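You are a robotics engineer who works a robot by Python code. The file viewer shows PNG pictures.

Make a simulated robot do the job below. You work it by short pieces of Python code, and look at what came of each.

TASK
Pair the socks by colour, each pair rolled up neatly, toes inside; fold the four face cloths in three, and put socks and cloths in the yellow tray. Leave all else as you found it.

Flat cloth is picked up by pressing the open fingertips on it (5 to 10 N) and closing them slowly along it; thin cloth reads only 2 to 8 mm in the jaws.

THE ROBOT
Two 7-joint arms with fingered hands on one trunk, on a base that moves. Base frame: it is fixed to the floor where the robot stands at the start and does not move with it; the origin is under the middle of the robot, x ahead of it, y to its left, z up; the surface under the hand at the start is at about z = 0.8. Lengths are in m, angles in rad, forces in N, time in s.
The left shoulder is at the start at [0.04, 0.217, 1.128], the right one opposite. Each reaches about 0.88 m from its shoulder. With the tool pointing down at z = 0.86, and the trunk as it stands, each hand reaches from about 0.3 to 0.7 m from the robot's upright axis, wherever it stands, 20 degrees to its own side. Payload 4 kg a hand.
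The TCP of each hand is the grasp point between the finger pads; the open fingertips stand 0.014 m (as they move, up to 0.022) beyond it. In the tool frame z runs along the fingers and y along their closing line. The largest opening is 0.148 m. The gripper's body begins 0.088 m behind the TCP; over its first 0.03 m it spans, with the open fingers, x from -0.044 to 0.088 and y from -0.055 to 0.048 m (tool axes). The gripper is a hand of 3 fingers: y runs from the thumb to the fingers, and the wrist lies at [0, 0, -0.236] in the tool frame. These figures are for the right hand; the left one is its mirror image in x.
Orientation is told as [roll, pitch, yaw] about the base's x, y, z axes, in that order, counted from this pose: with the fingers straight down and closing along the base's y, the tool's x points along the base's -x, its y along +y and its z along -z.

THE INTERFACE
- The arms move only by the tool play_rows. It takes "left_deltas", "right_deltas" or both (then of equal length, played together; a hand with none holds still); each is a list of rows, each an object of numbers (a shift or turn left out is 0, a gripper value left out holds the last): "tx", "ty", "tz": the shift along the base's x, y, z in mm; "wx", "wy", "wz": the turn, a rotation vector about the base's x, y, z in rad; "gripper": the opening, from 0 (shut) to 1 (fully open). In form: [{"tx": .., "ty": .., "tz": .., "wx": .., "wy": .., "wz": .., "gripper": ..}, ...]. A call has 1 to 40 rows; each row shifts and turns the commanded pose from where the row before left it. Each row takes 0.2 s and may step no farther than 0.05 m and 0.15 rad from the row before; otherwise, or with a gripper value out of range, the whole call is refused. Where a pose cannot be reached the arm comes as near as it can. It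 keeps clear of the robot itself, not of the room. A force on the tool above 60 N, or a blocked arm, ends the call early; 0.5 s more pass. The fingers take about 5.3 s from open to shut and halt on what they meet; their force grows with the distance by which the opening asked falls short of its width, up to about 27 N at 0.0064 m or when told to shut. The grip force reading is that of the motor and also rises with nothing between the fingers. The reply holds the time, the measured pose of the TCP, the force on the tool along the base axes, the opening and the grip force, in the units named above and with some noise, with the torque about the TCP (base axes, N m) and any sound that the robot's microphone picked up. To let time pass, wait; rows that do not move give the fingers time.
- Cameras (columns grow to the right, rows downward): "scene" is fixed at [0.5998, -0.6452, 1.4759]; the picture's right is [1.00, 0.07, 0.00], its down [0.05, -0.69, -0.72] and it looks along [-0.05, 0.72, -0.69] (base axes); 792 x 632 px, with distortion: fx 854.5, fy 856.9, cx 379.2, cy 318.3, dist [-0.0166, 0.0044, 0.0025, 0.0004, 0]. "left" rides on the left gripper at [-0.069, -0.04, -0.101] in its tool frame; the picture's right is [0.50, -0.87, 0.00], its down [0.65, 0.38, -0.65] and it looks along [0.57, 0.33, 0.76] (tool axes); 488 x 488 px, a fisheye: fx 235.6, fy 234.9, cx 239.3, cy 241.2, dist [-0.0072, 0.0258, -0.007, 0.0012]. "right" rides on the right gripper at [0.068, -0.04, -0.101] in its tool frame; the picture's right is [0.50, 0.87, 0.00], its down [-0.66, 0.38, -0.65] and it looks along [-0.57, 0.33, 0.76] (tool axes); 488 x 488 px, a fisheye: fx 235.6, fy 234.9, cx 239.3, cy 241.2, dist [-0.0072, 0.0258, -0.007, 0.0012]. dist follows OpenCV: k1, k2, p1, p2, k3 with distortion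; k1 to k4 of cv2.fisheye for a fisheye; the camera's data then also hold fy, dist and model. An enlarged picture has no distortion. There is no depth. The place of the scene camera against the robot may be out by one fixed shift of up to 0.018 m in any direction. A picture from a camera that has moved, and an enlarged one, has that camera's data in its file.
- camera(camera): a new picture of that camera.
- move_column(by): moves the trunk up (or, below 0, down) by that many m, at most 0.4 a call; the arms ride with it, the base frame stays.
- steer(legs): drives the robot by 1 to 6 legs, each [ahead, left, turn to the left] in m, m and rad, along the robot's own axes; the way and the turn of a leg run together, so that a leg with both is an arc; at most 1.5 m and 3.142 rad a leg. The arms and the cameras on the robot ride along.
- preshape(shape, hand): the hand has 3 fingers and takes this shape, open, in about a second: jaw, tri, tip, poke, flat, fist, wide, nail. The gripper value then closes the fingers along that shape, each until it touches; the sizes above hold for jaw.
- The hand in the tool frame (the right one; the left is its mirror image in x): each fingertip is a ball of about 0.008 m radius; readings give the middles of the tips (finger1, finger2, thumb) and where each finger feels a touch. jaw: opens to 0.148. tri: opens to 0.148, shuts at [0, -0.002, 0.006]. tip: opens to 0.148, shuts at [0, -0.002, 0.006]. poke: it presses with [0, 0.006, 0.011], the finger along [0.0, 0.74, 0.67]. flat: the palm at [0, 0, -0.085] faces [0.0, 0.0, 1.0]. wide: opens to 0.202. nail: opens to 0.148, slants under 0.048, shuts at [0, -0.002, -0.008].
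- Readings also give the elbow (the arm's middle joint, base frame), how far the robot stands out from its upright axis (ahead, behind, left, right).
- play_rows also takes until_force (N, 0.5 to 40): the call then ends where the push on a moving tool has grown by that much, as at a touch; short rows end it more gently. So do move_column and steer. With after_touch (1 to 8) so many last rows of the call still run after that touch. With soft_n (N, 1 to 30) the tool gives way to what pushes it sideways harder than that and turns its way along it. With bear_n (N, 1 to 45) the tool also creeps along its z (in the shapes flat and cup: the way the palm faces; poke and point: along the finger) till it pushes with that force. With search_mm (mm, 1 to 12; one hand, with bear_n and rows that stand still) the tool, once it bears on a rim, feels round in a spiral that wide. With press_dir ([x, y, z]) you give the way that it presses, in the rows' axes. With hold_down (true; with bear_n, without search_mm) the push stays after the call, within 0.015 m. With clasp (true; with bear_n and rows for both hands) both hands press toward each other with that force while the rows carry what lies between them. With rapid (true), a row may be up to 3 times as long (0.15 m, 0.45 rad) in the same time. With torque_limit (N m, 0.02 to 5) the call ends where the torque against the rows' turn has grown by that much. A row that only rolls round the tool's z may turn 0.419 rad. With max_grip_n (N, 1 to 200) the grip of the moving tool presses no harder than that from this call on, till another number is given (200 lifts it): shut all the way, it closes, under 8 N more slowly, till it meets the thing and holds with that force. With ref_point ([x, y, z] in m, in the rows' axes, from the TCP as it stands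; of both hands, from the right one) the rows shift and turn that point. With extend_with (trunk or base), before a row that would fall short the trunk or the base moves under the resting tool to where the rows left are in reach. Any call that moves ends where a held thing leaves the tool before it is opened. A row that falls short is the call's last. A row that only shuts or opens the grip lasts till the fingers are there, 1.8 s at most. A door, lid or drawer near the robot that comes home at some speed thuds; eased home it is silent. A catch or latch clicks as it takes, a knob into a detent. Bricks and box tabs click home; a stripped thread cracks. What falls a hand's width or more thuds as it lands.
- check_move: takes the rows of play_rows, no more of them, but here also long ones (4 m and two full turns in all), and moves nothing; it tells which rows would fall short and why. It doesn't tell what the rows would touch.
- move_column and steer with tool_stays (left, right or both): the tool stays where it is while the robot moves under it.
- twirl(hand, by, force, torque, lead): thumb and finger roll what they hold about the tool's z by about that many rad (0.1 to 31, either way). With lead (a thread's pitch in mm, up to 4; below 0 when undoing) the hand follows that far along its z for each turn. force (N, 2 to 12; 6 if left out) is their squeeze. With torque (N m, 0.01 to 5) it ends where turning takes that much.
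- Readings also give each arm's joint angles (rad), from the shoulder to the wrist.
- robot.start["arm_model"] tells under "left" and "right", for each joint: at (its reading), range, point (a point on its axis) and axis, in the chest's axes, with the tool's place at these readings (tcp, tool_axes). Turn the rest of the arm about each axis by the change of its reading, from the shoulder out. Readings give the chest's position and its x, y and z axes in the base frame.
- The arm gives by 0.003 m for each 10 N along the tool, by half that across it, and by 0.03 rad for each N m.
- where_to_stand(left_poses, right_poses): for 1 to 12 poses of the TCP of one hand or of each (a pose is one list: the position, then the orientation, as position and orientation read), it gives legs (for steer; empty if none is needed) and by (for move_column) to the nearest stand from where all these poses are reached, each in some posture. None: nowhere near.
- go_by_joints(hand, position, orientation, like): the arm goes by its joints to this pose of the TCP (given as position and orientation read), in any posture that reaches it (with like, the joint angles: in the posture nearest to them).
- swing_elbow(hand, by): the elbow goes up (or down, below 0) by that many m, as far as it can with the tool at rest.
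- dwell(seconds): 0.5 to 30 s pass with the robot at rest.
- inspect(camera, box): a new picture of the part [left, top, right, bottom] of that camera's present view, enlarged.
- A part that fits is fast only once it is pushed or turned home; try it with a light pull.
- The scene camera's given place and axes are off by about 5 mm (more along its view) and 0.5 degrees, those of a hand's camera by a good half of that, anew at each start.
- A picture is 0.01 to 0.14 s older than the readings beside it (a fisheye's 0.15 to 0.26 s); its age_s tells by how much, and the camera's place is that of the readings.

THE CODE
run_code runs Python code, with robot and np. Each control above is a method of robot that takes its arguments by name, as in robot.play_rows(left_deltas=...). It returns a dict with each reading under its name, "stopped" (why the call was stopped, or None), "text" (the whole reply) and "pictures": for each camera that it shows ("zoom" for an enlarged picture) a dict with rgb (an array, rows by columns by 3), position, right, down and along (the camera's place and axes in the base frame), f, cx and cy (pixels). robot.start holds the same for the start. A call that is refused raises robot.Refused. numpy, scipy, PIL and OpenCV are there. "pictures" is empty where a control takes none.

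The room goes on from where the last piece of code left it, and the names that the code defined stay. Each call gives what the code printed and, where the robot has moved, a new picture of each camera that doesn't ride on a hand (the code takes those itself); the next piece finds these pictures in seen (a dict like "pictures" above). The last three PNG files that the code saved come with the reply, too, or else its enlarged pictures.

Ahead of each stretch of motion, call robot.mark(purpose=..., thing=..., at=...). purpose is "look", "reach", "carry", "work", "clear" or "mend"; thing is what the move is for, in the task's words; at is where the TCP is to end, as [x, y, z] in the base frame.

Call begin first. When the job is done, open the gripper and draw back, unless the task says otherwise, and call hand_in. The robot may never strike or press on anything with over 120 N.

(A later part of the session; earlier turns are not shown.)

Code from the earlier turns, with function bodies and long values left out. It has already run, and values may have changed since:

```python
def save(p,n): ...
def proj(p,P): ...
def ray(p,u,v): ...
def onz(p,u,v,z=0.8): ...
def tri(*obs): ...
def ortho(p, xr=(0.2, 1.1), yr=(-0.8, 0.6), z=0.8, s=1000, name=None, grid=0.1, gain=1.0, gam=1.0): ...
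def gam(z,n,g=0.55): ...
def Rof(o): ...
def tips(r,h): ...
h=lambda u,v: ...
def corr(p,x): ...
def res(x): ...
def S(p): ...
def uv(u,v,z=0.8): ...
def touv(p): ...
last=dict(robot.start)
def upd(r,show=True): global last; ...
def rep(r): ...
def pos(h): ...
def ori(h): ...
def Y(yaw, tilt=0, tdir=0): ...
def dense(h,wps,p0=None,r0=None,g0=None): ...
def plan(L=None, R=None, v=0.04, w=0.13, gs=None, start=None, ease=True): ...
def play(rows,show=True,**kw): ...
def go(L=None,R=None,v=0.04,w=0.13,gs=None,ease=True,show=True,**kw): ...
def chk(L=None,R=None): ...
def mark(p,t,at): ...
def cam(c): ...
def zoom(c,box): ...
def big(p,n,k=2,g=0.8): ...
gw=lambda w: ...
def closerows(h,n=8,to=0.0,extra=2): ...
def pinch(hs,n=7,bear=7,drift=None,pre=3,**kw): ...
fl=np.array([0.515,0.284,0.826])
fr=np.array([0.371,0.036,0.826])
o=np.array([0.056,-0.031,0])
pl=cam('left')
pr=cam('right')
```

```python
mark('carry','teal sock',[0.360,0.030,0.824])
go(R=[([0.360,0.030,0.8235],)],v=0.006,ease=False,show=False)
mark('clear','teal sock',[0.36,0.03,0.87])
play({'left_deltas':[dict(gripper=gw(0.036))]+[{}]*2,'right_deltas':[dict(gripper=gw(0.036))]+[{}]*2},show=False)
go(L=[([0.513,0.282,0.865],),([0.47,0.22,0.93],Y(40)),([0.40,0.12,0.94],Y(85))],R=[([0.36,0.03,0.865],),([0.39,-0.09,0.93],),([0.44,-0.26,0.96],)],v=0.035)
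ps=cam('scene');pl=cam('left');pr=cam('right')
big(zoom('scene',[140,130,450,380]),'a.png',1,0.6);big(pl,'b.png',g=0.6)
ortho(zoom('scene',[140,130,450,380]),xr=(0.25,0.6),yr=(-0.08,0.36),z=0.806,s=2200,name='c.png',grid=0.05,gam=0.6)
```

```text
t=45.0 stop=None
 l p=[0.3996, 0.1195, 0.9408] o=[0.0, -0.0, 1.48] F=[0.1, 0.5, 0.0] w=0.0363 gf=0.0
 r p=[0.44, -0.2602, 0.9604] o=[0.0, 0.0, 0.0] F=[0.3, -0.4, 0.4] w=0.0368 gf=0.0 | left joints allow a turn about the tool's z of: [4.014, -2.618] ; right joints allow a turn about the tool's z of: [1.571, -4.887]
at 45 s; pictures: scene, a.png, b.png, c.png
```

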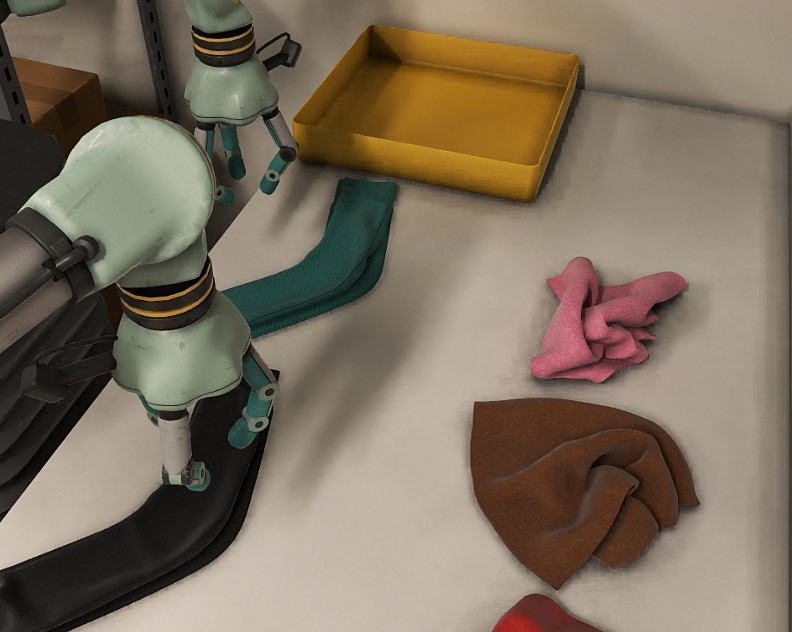

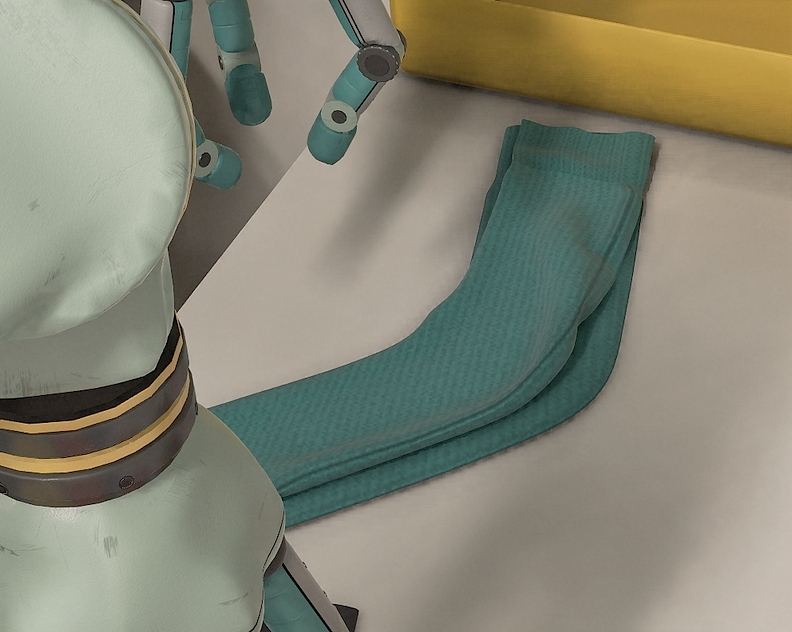

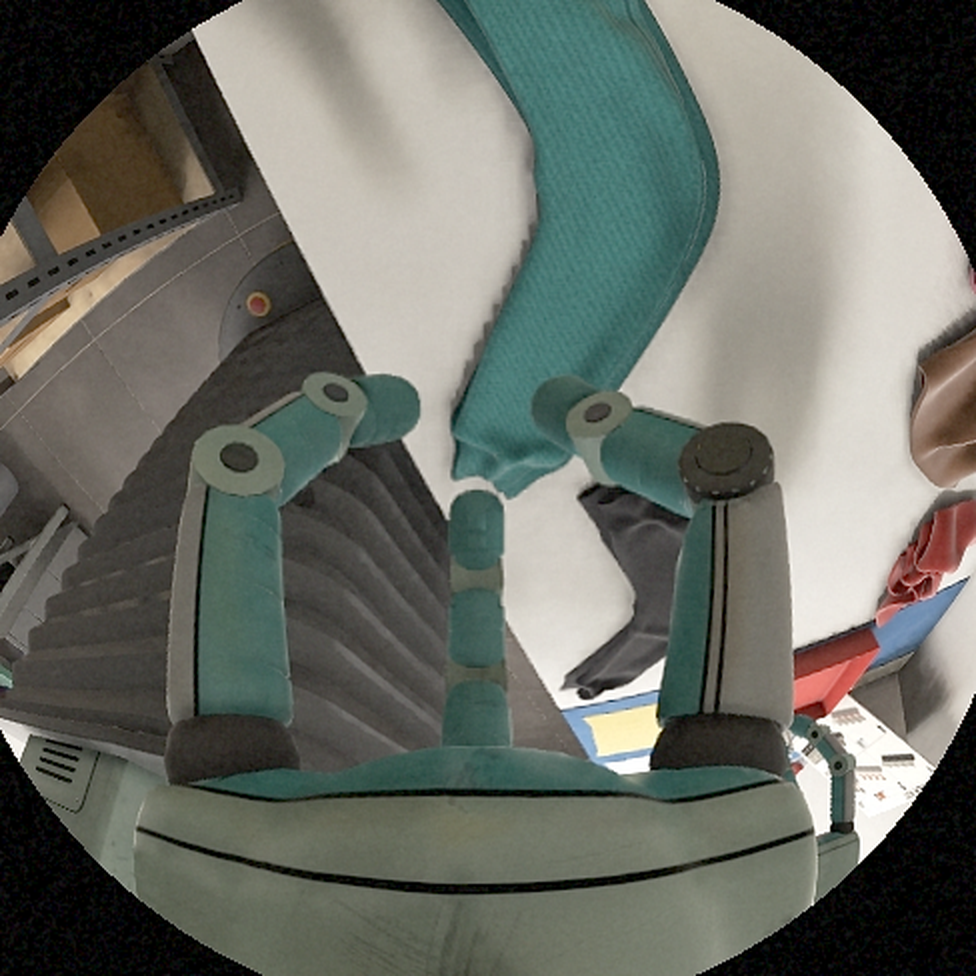

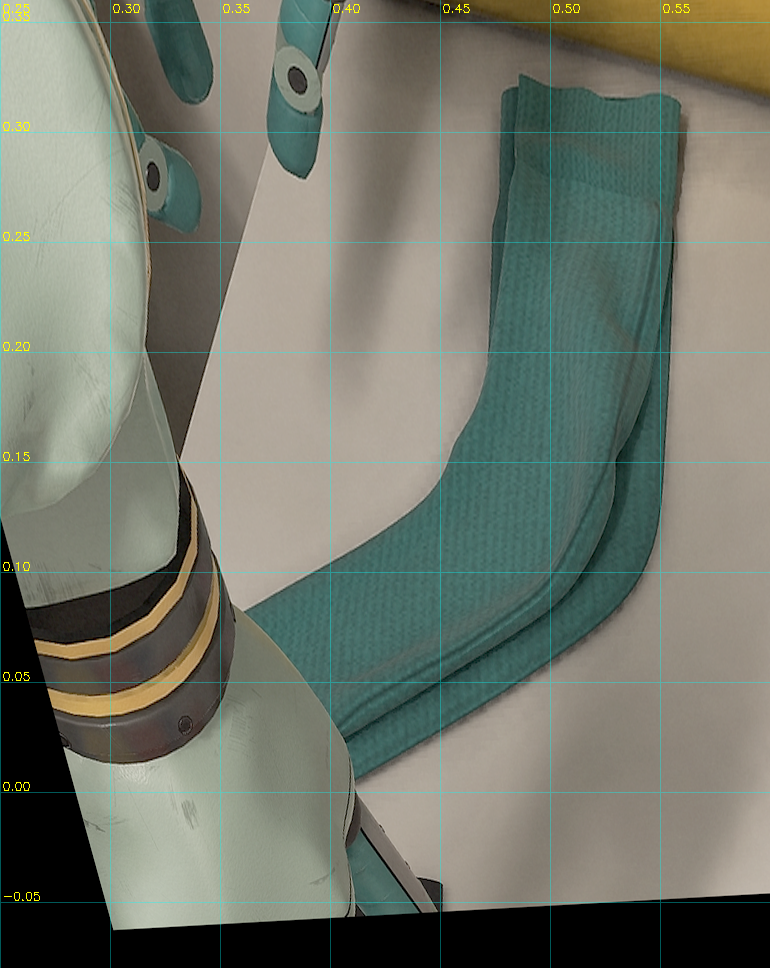

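```python
big(zoom('left',[270,300,370,400]),'a.png');big(zoom('left',[380,220,488,420]),'b.png')
zt=zoom('left',[200,170,310,280]);big(zt,'c.png')
```

```text
at 45 s; pictures: a.png, b.png, c.png
```

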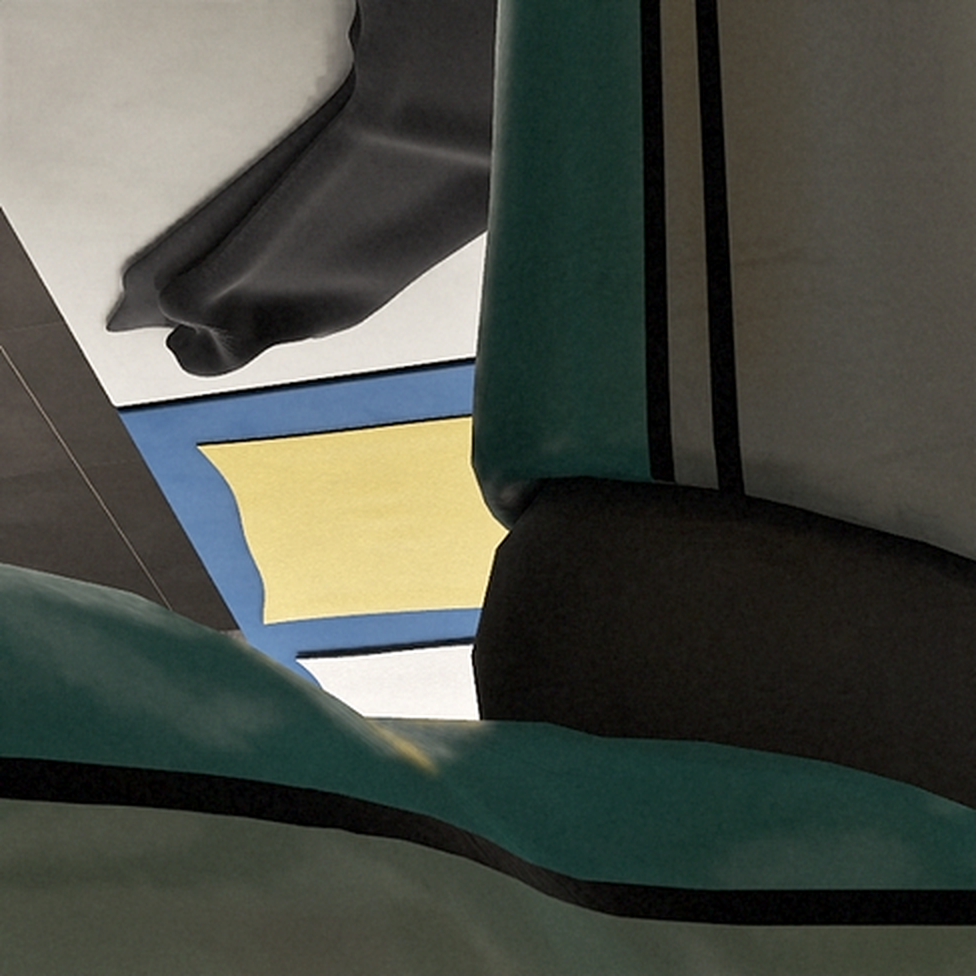

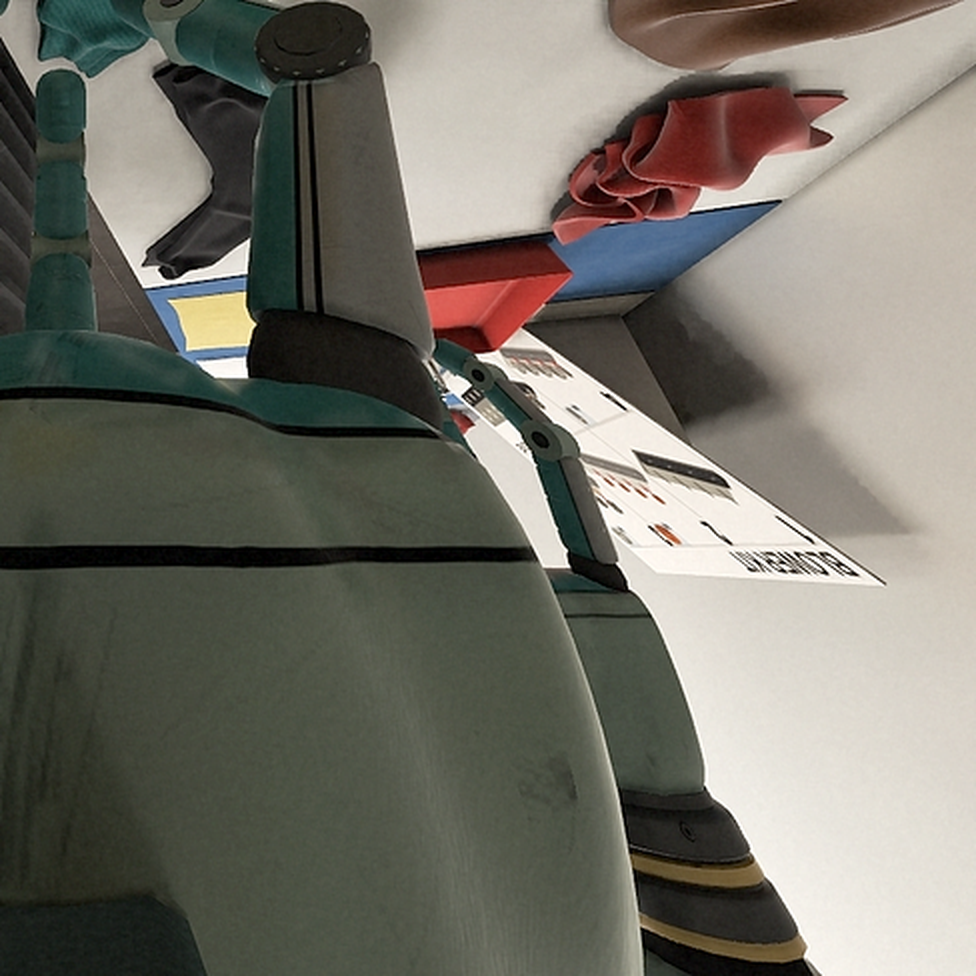

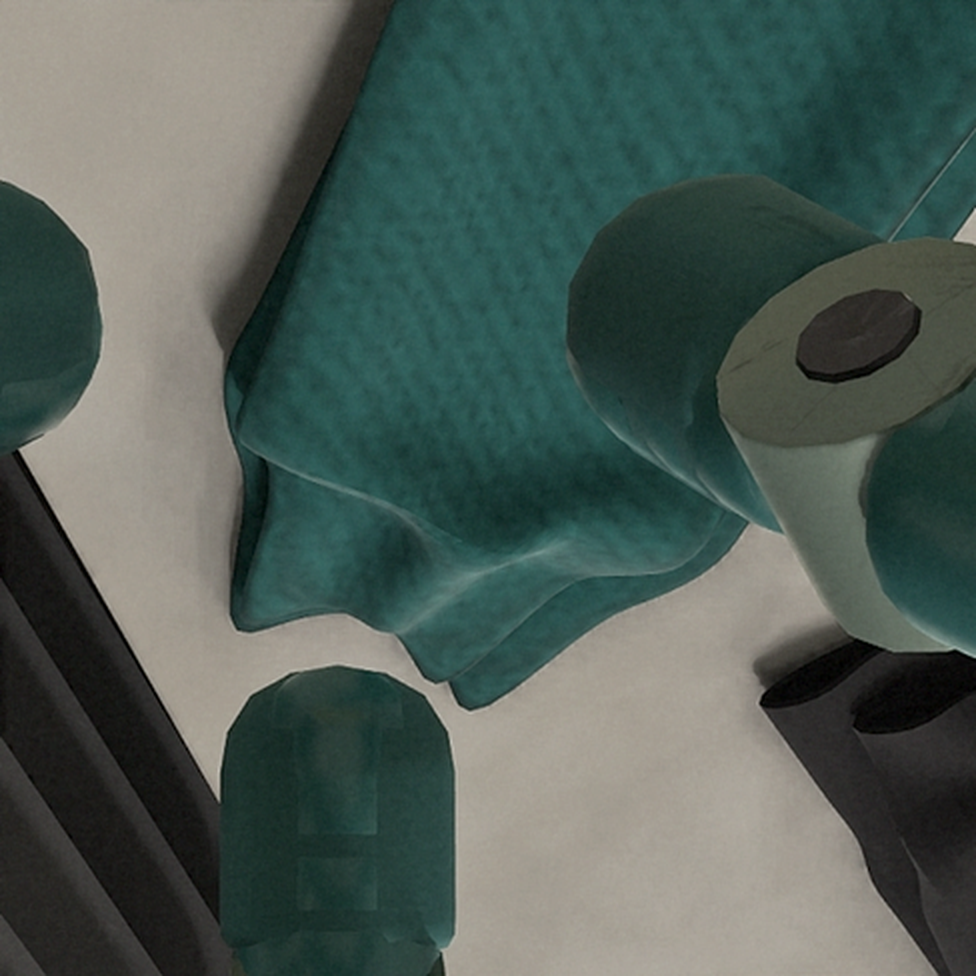

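```python
def RO(az,th):
    # rolling toward azimuth az (deg), thumb ahead; th>0: wrist leans ahead
    return Y(az+90,th,az)
def sv(az): return np.array([np.cos(np.radians(az)),np.sin(np.radians(az)),0])
def eul(R): return R.as_euler('xyz').tolist()
t0=np.array([0.32,0.006,0.82]);s=sv(31)
chk(L=[(t0+0.02*s,RO(31,0)),(t0+0.06*s,RO(31,50)),(t0+0.06*s,RO(31,-30)),(t0+0.06*s,RO(31,-45)),(t0+0.06*s,RO(31,-60)),(t0+0.12*s,RO(31,50))])
chk(L=[(t0+0.12*s,RO(31,-60)),(t0+0.18*s,RO(31,50)),([0.49,0.11,0.83],RO(50,-55)),([0.51,0.16,0.83],RO(80,50))])
chk(L=[([0.51,0.16,0.83],RO(85,-55)),([0.51,0.22,0.83],RO(88,50)),([0.51,0.22,0.83],RO(88,-55)),([0.51,0.28,0.83],RO(88,50))])
P_=[list(t0+0.04*s)+eul(RO(31,-55)),list(t0+0.06*s)+eul(RO(31,50)),list(t0+0.18*s)+eul(RO(31,50)),[0.51,0.16,0.83]+eul(RO(85,-55)),[0.51,0.28,0.83]+eul(RO(88,50))]
print(robot.where_to_stand(left_poses=[[float(x) for x in p] for p in P_])['text'])
```

```text
every row is in reach
left fingertips at the last pose, as now bent (base frame): [[0.4, 0.081, 0.825], [0.424, 0.042, 0.826], [0.433, 0.075, 0.796]]
left hand would fall short: row 1 (row 1: joint 4 at its end (1 is at the shoulder); short by 0.092 m and 0.838 rad; another posture of the arm reaches the last pose; with extend_with the robot looks for a place from which the rows are in reach)
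left fingertips at the last pose, as now bent (base frame): [[0.485, 0.152, 0.835], [0.53, 0.144, 0.836], [0.512, 0.173, 0.806]]
every row is in reach
left fingertips at the last pose, as now bent (base frame): [[0.487, 0.268, 0.835], [0.533, 0.267, 0.836], [0.51, 0.293, 0.806]]
legs: [[0.0, 0.0, -0.262]]
by: 0.0
at 45 s; pictures: scene
```

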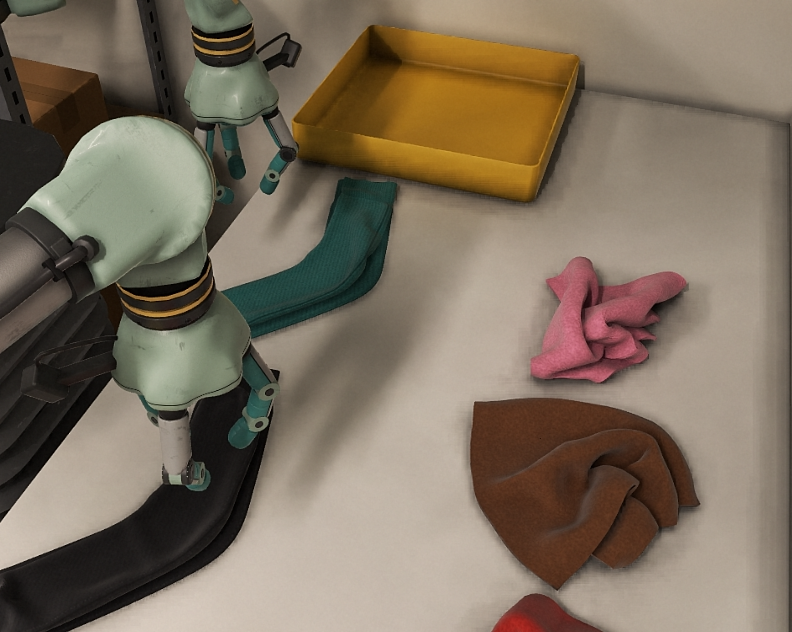

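```python
h1=onz(zt,*h(240,630),0.802);h2=onz(zt,*h(473,708),0.802);h3=onz(zt,*h(438,682),0.807);print(h1,h2,h3)
t0=(h1+h2)/2;t0[2]=0.8;s=sv(31);n_=sv(121)
p=t0+0.018*s+0.001*n_
mark('reach','teal socks',p+[0,0,0.02])
go(L=[(p+[0.01,0.02,0.09],RO(25,-5)),(p+[0,0,0.042],RO(31,-4),gw(0.037))],R=[([0.33,-0.45,0.99],Y(-25)),([0.22,-0.62,1.0],Y(-50))],v=0.045)
ps=cam('scene');pl=cam('left');pr=cam('right')
big(zoom('scene',[120,230,320,390]),'a.png',1,0.6);big(pl,'b.png',g=0.6);big(pr,'c.png',g=0.8)
```

```text
[0.31126242 0.0253757  0.802     ] [ 0.33267255 -0.01053696  0.802     ] [0.33345356 0.00153475 0.807     ]
t=48.5 stop=None
 l p=[0.3365, 0.0179, 0.8419] o=[-0.07, 0.0, 2.11] F=[-0.2, -1.0, 0.3] w=0.0363 gf=0.1
 r p=[0.2192, -0.6208, 0.9987] o=[-0.0, 0.0, -0.87] F=[0.0, -0.5, -0.5] w=0.0368 gf=0.1 | left joints allow a turn about the tool's z of: [5.76, -1.396] ; right joints allow a turn about the tool's z of: [1.571, -4.538]
at 48 s; pictures: scene, a.png, b.png, c.png
```

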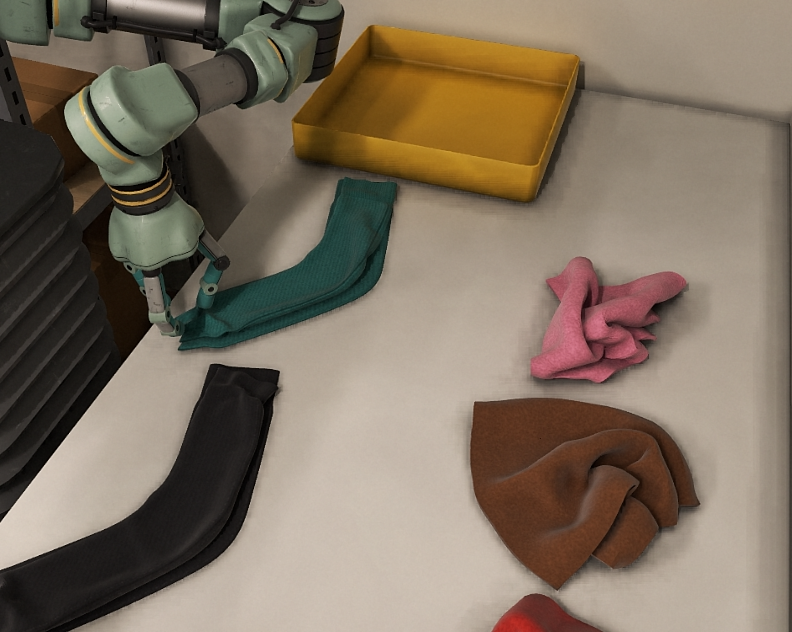

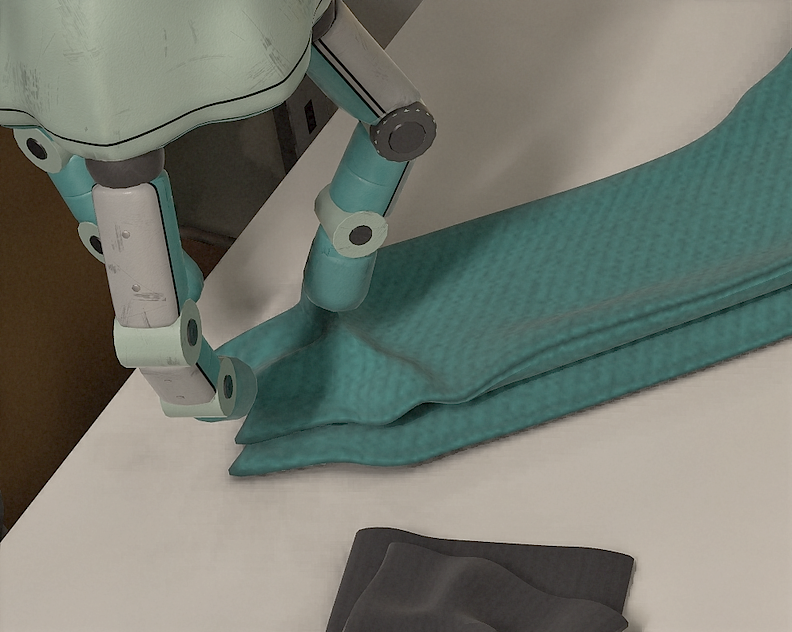

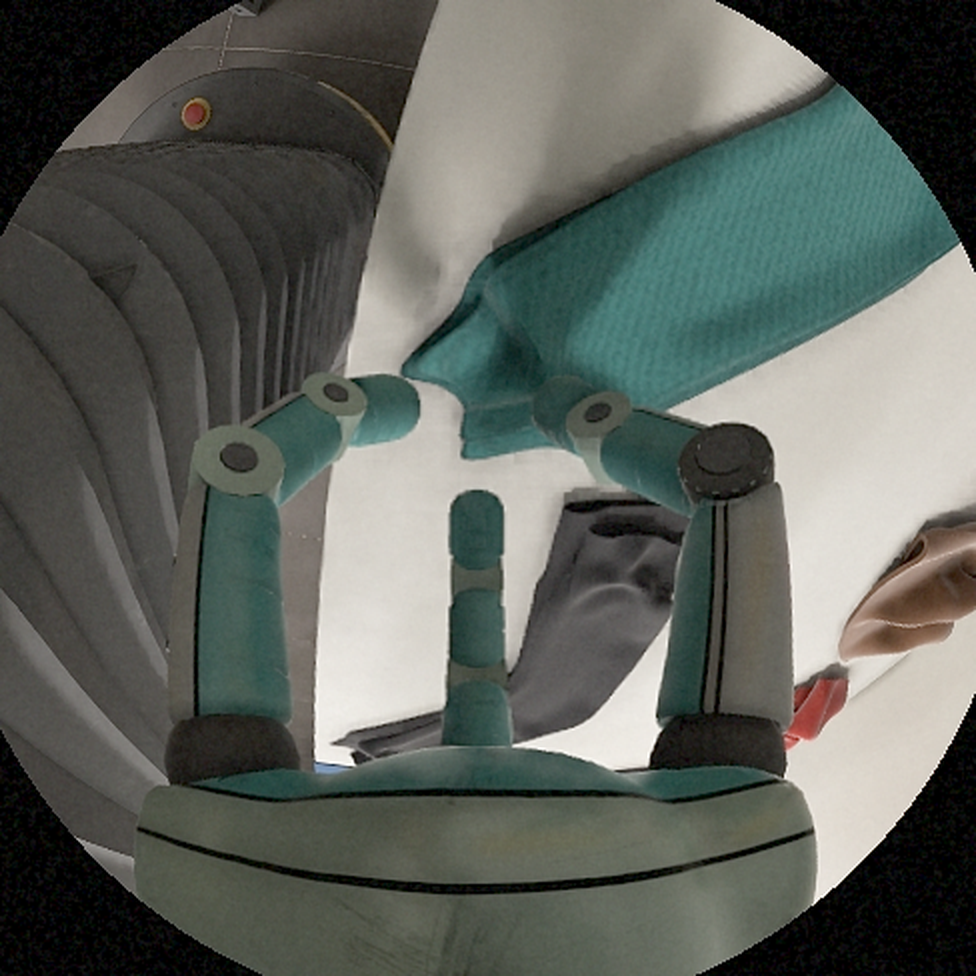

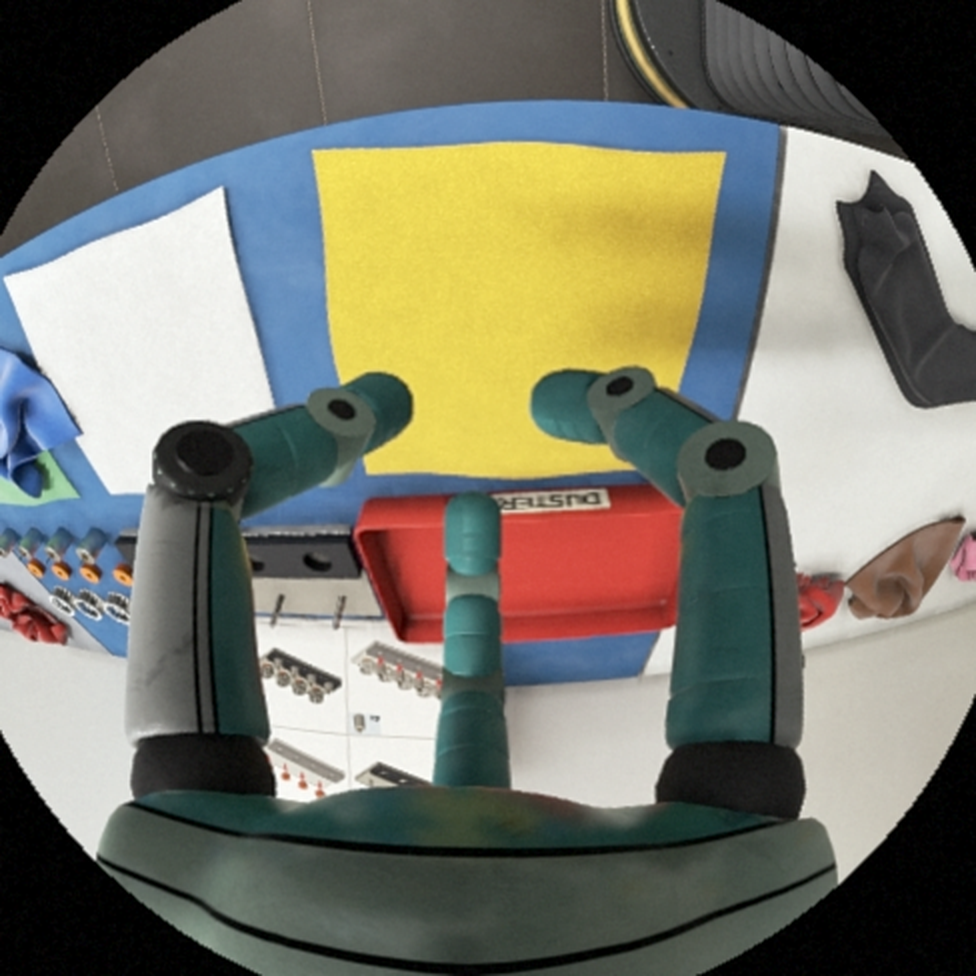

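```python
za=zoom('right',[0,70,200,370]);big(za,'a.png')
ortho(za,xr=(-0.2,0.9),yr=(-1.6,-0.4),z=0.802,s=900,name='b.png',grid=0.1)
big(zoom('right',[380,250,460,330]),'c.png')
```

```text
at 48 s; pictures: a.png, b.png, c.png
```

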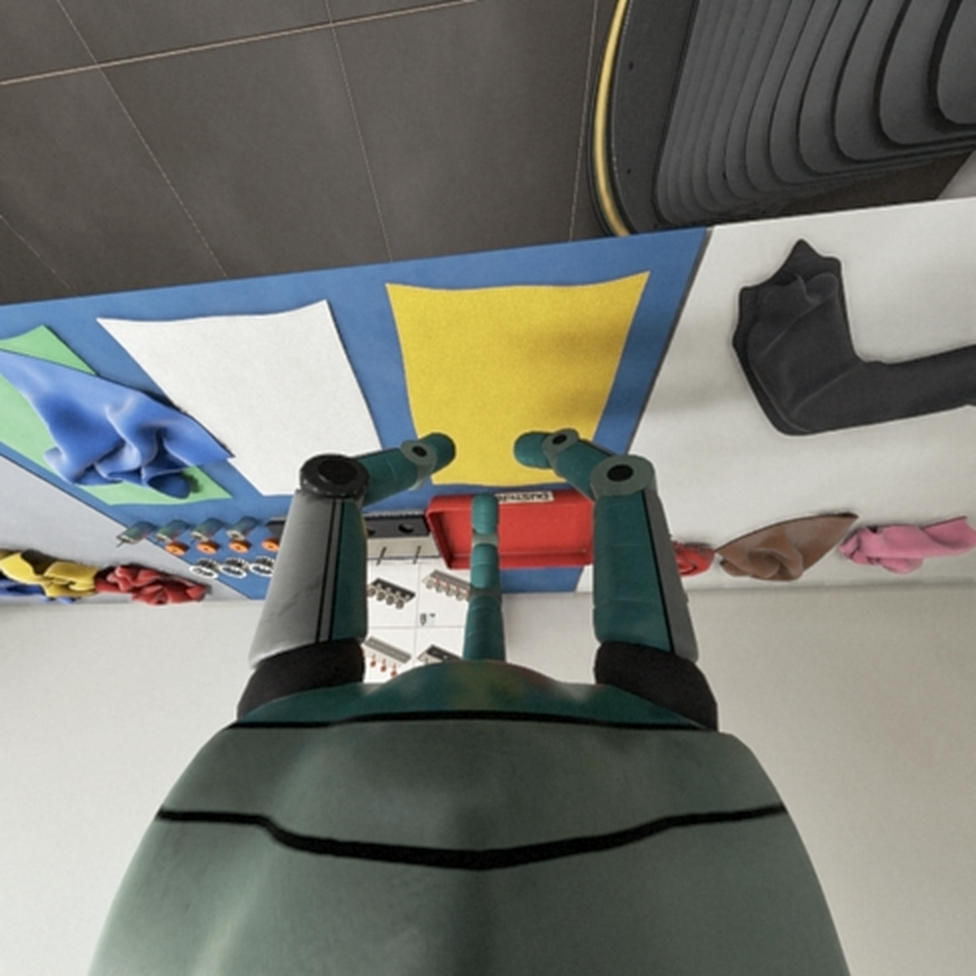

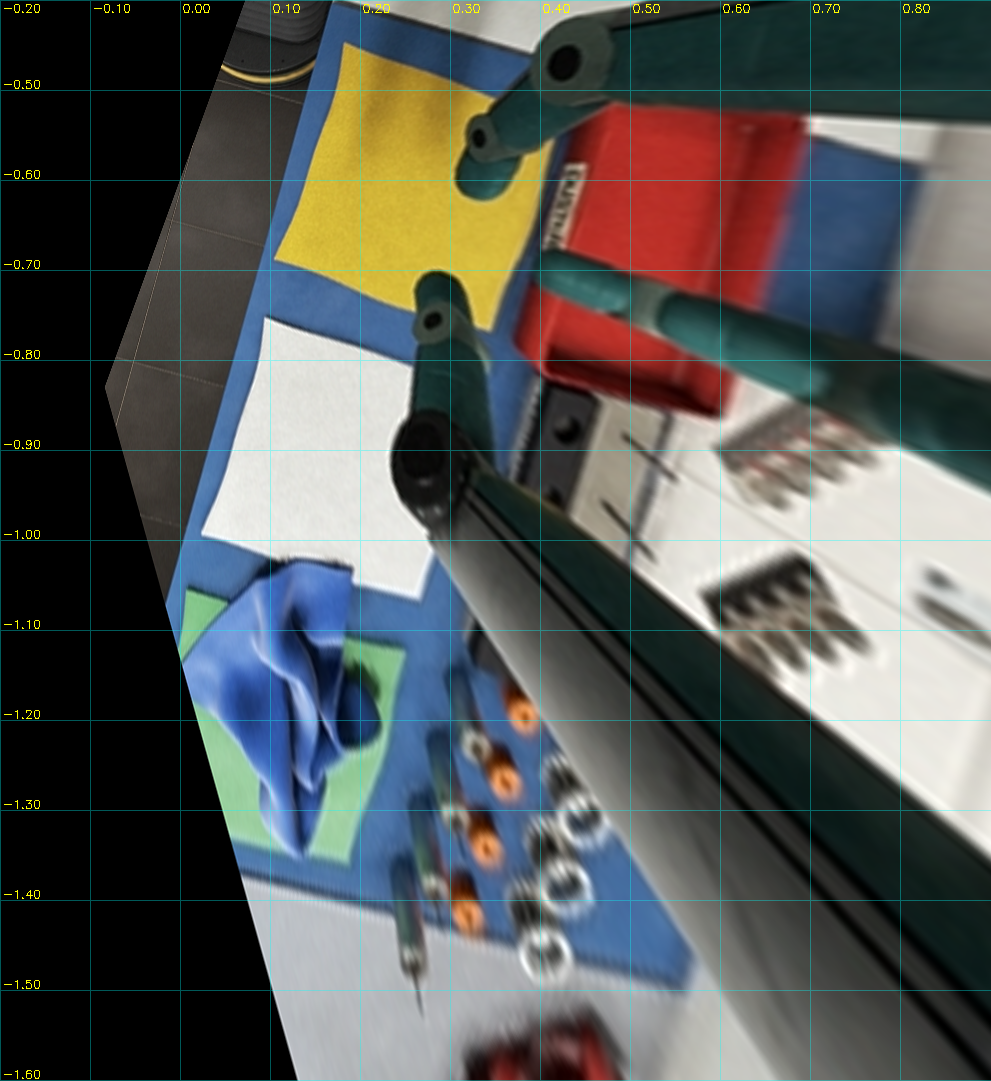

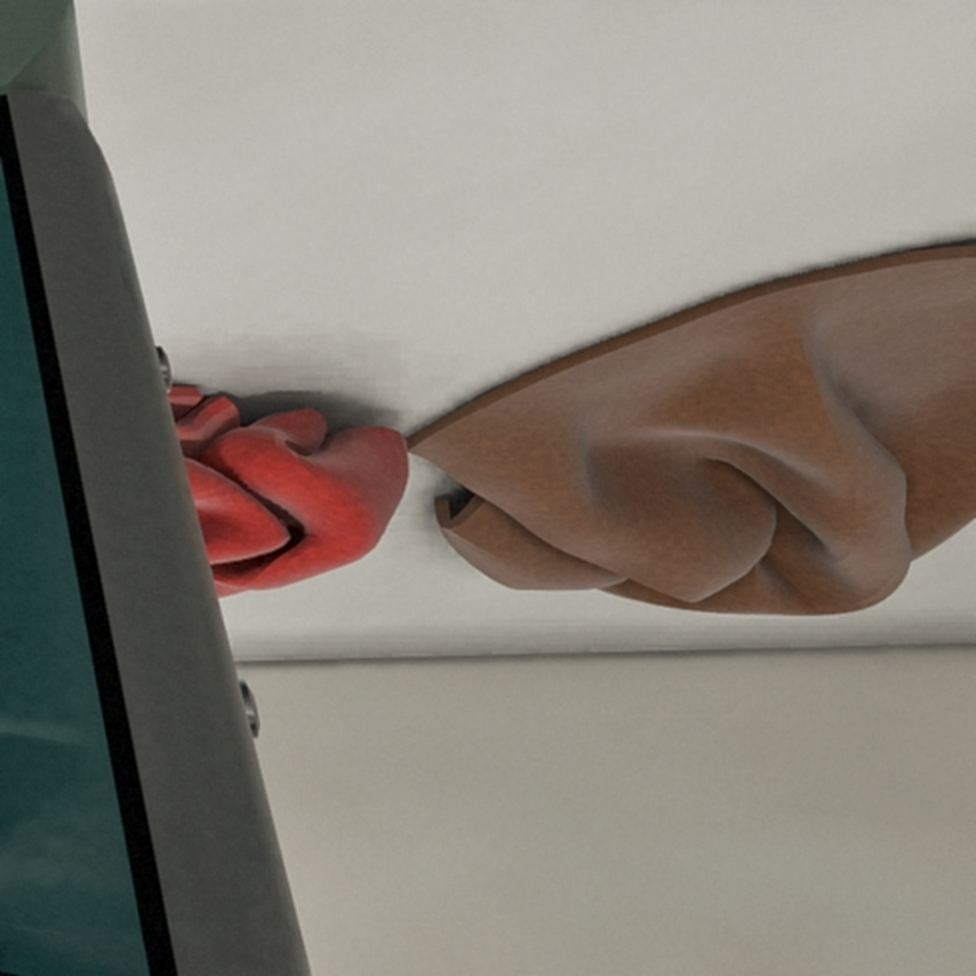

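```python
p=t0+0.017*s
mark('reach','teal socks',p+[0,0,0.018])
go(L=[(p+[0,0,0.030],)],v=0.01,ease=False,show=False)
play({'left_deltas':[dict(tz=-3)]*6},until_force=4)
big(zoom('scene',[120,230,320,390]),'a.png',1,0.6)
pinch(['left'],drift={'left':(0.004*s[0],0.004*s[1])})
print(last['left_fingertips'])
big(zoom('scene',[120,230,320,390]),'b.png',1,0.6);big(zoom('left',[170,130,340,300]),'c.png',g=0.6)
```

```text
t=50.9 stop=stopped in row 6 (left hand): the force on the tool changed by as much as was asked; the commanded pose now lies on the row's line, as far along as the tool got
 l p=[0.3369, 0.0161, 0.8175] o=[-0.07, -0.0, 2.11] F=[-0.4, 0.2, 0.9] w=0.0372 gf=0.1
 r p=[0.2196, -0.6208, 0.9985] o=[-0.0, 0.0, -0.87] F=[0.0, -0.7, -0.2] w=0.0368 gf=0.0 | left joints allow a turn about the tool's z of: [5.76, -1.222] ; stopped in row 6 (left hand): the force on the tool changed by as much as was asked; the commanded pose now lies on the row's line, as far along as the tool got
t=55.9 stop=None
 l p=[0.3401, 0.0183, 0.813] o=[-0.07, 0.0, 2.11] F=[-2.1, -1.0, 6.1] w=0.0190 gf=27.5
 r p=[0.2188, -0.6209, 0.9987] o=[-0.0, 0.0, -0.87] F=[0.2, -0.8, 0.0] w=0.0368 gf=0.1 | left joints allow a turn about the tool's z of: [5.76, -1.222]
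[[-0.0047, 0.0041, -0.0005], [0.006, 0.0047, -0.0005], [-0.0002, -0.0097, 0.0016]]
at 56 s; pictures: scene, a.png, b.png, c.png
```

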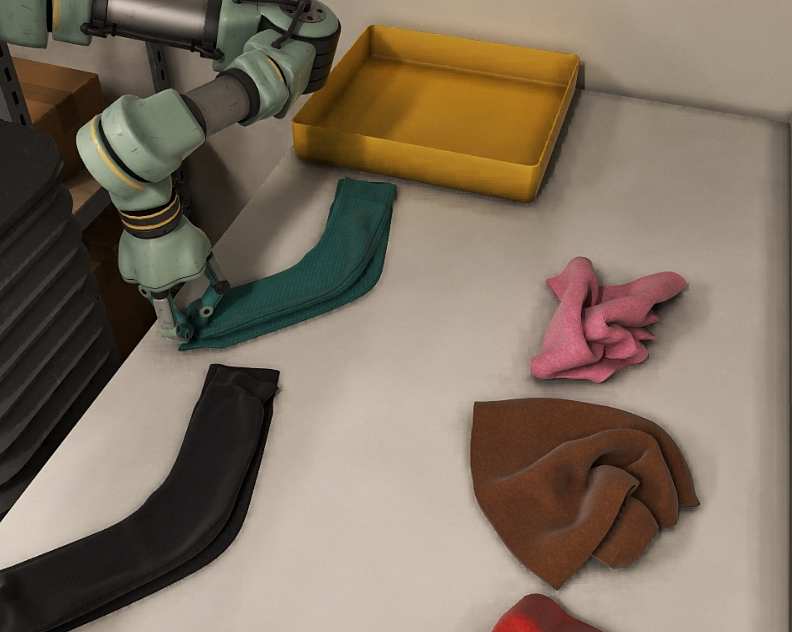

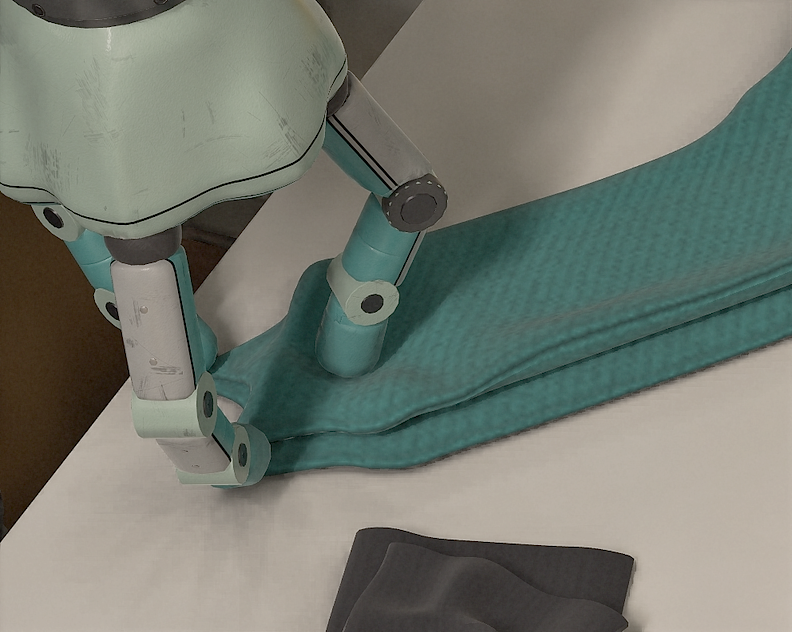

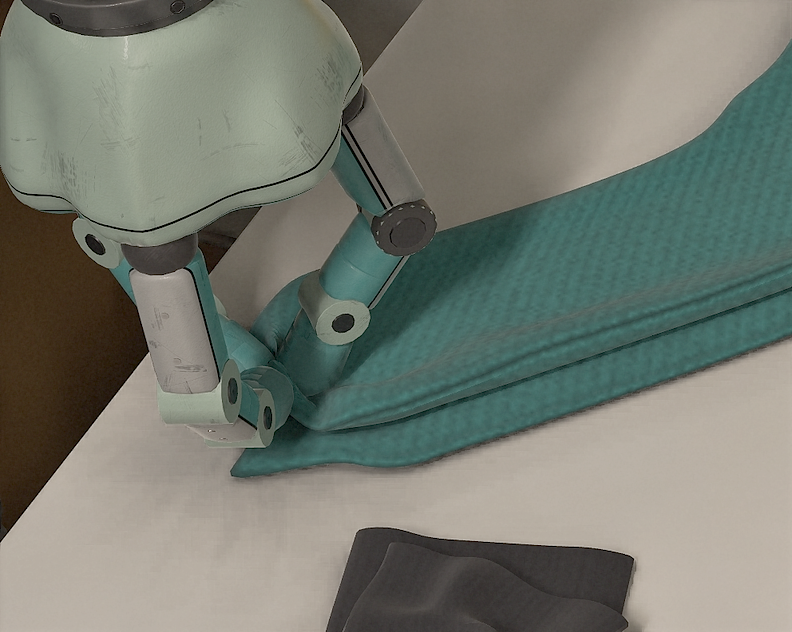

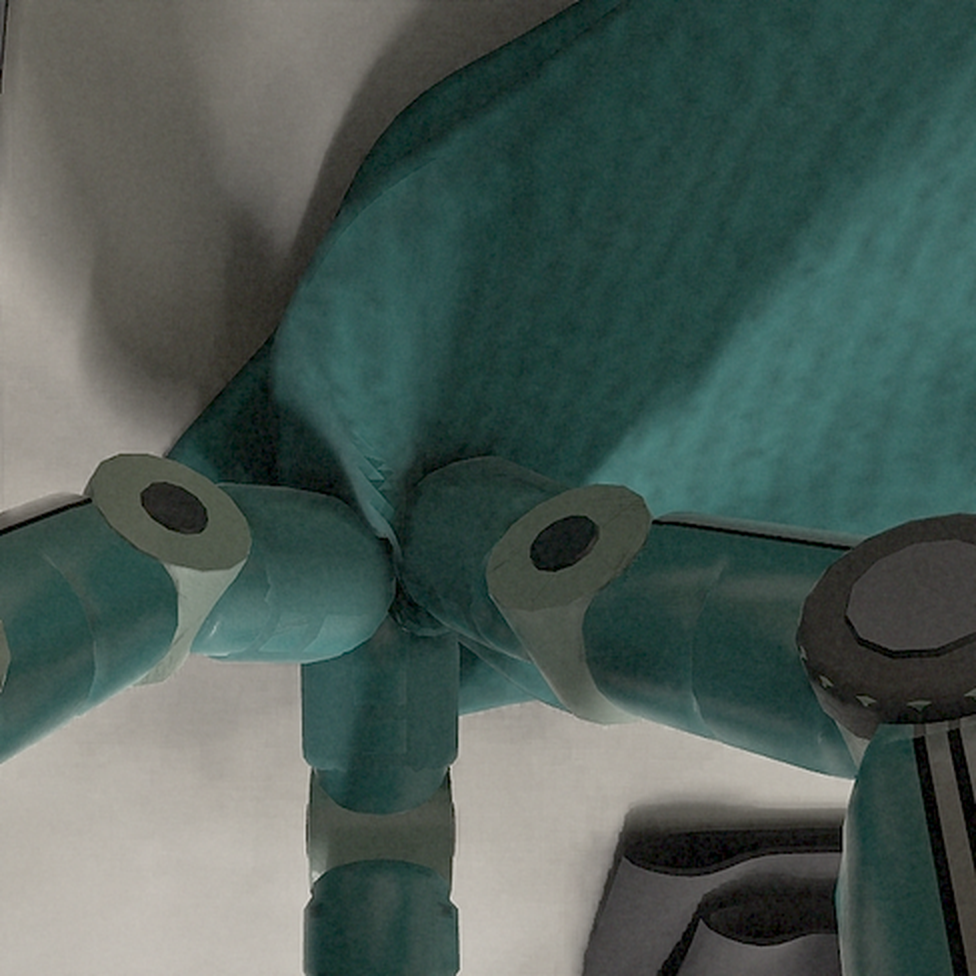

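```python
def SP(sd,z,nd=0): return t0+sd*s+nd*n_+np.array([0,0,z-0.8])
mark('work','teal socks',SP(0.078,0.832))
go(L=[(SP(0.03,0.838),RO(31,10)),(SP(0.055,0.846),RO(31,38)),(SP(0.078,0.832),RO(31,52))],v=0.012,w=0.11)
big(zoom('scene',[120,230,320,390]),'b.png',1,0.6);big(cam('left'),'c.png',g=0.6)
```

```text
t=58.6 stop=None
 l p=[0.3896, 0.0483, 0.8293] o=[0.91, -0.01, 2.12] F=[1.5, -2.0, -0.6] w=0.0171 gf=27.2
 r p=[0.2192, -0.6207, 0.9987] o=[-0.0, 0.0, -0.87] F=[1.1, -0.8, -0.6] w=0.0368 gf=0.1 | left joints allow a turn about the tool's z of: [3.84, -2.094]
at 59 s; pictures: scene, b.png, c.png
```

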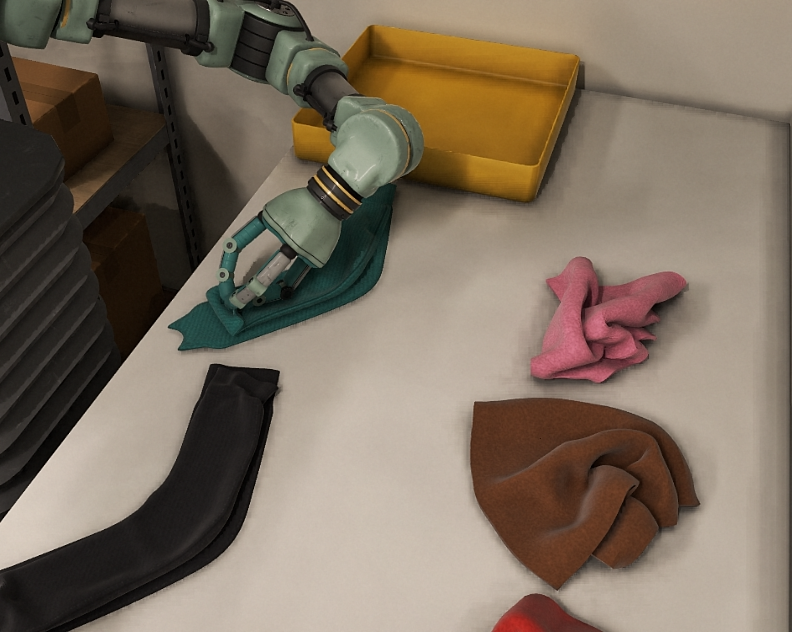

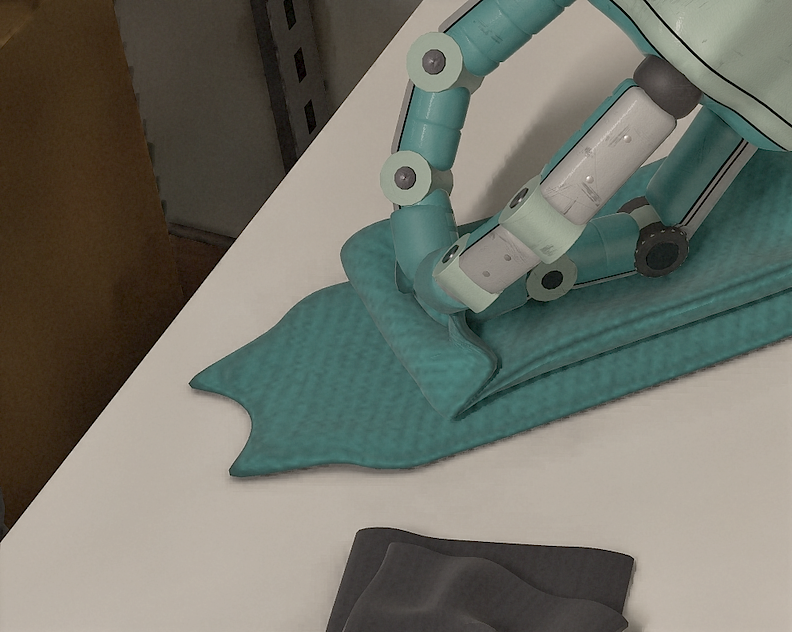

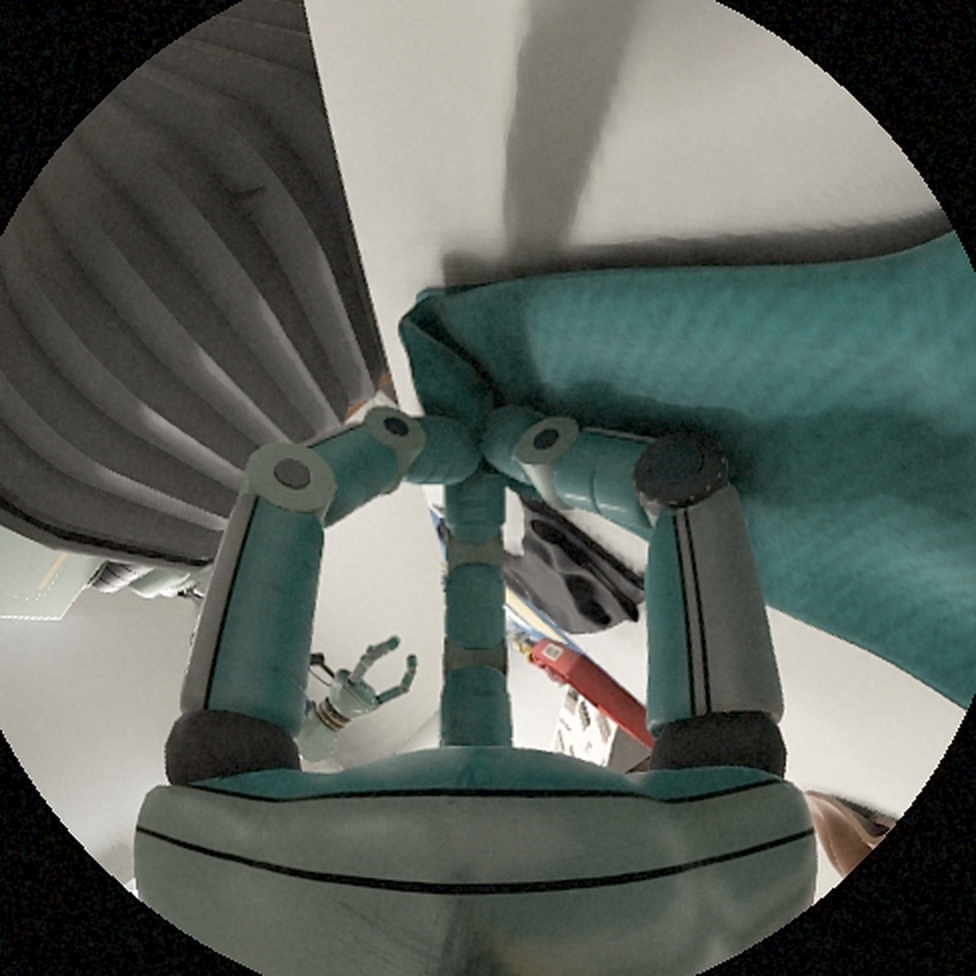

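```python
mark('work','teal socks',SP(0.09,0.828))
go(L=[(SP(0.090,0.827),RO(31,55))],v=0.006,ease=False,show=False)
mark('clear','teal socks',SP(0.12,0.88))
go(L=[(SP(0.094,0.835),None,gw(0.026))],v=0.004,gs=0.05,ease=False,show=False)
go(L=[(SP(0.125,0.85),RO(31,50)),(SP(0.11,0.885),RO(31,25),gw(0.04))],v=0.015)
big(zoom('scene',[120,230,320,390]),'b.png',1,0.6);big(cam('left'),'c.png',g=0.6)
```

```text
t=63.1 stop=None
 l p=[0.4163, 0.064, 0.8853] o=[0.44, -0.0, 2.11] F=[1.4, -0.7, -0.2] w=0.0398 gf=0.1
 r p=[0.2192, -0.6207, 0.9987] o=[-0.0, 0.0, -0.87] F=[1.0, -0.8, -0.9] w=0.0368 gf=0.0 | left joints allow a turn about the tool's z of: [4.363, -2.269]
at 63 s; pictures: scene, b.png, c.png
```

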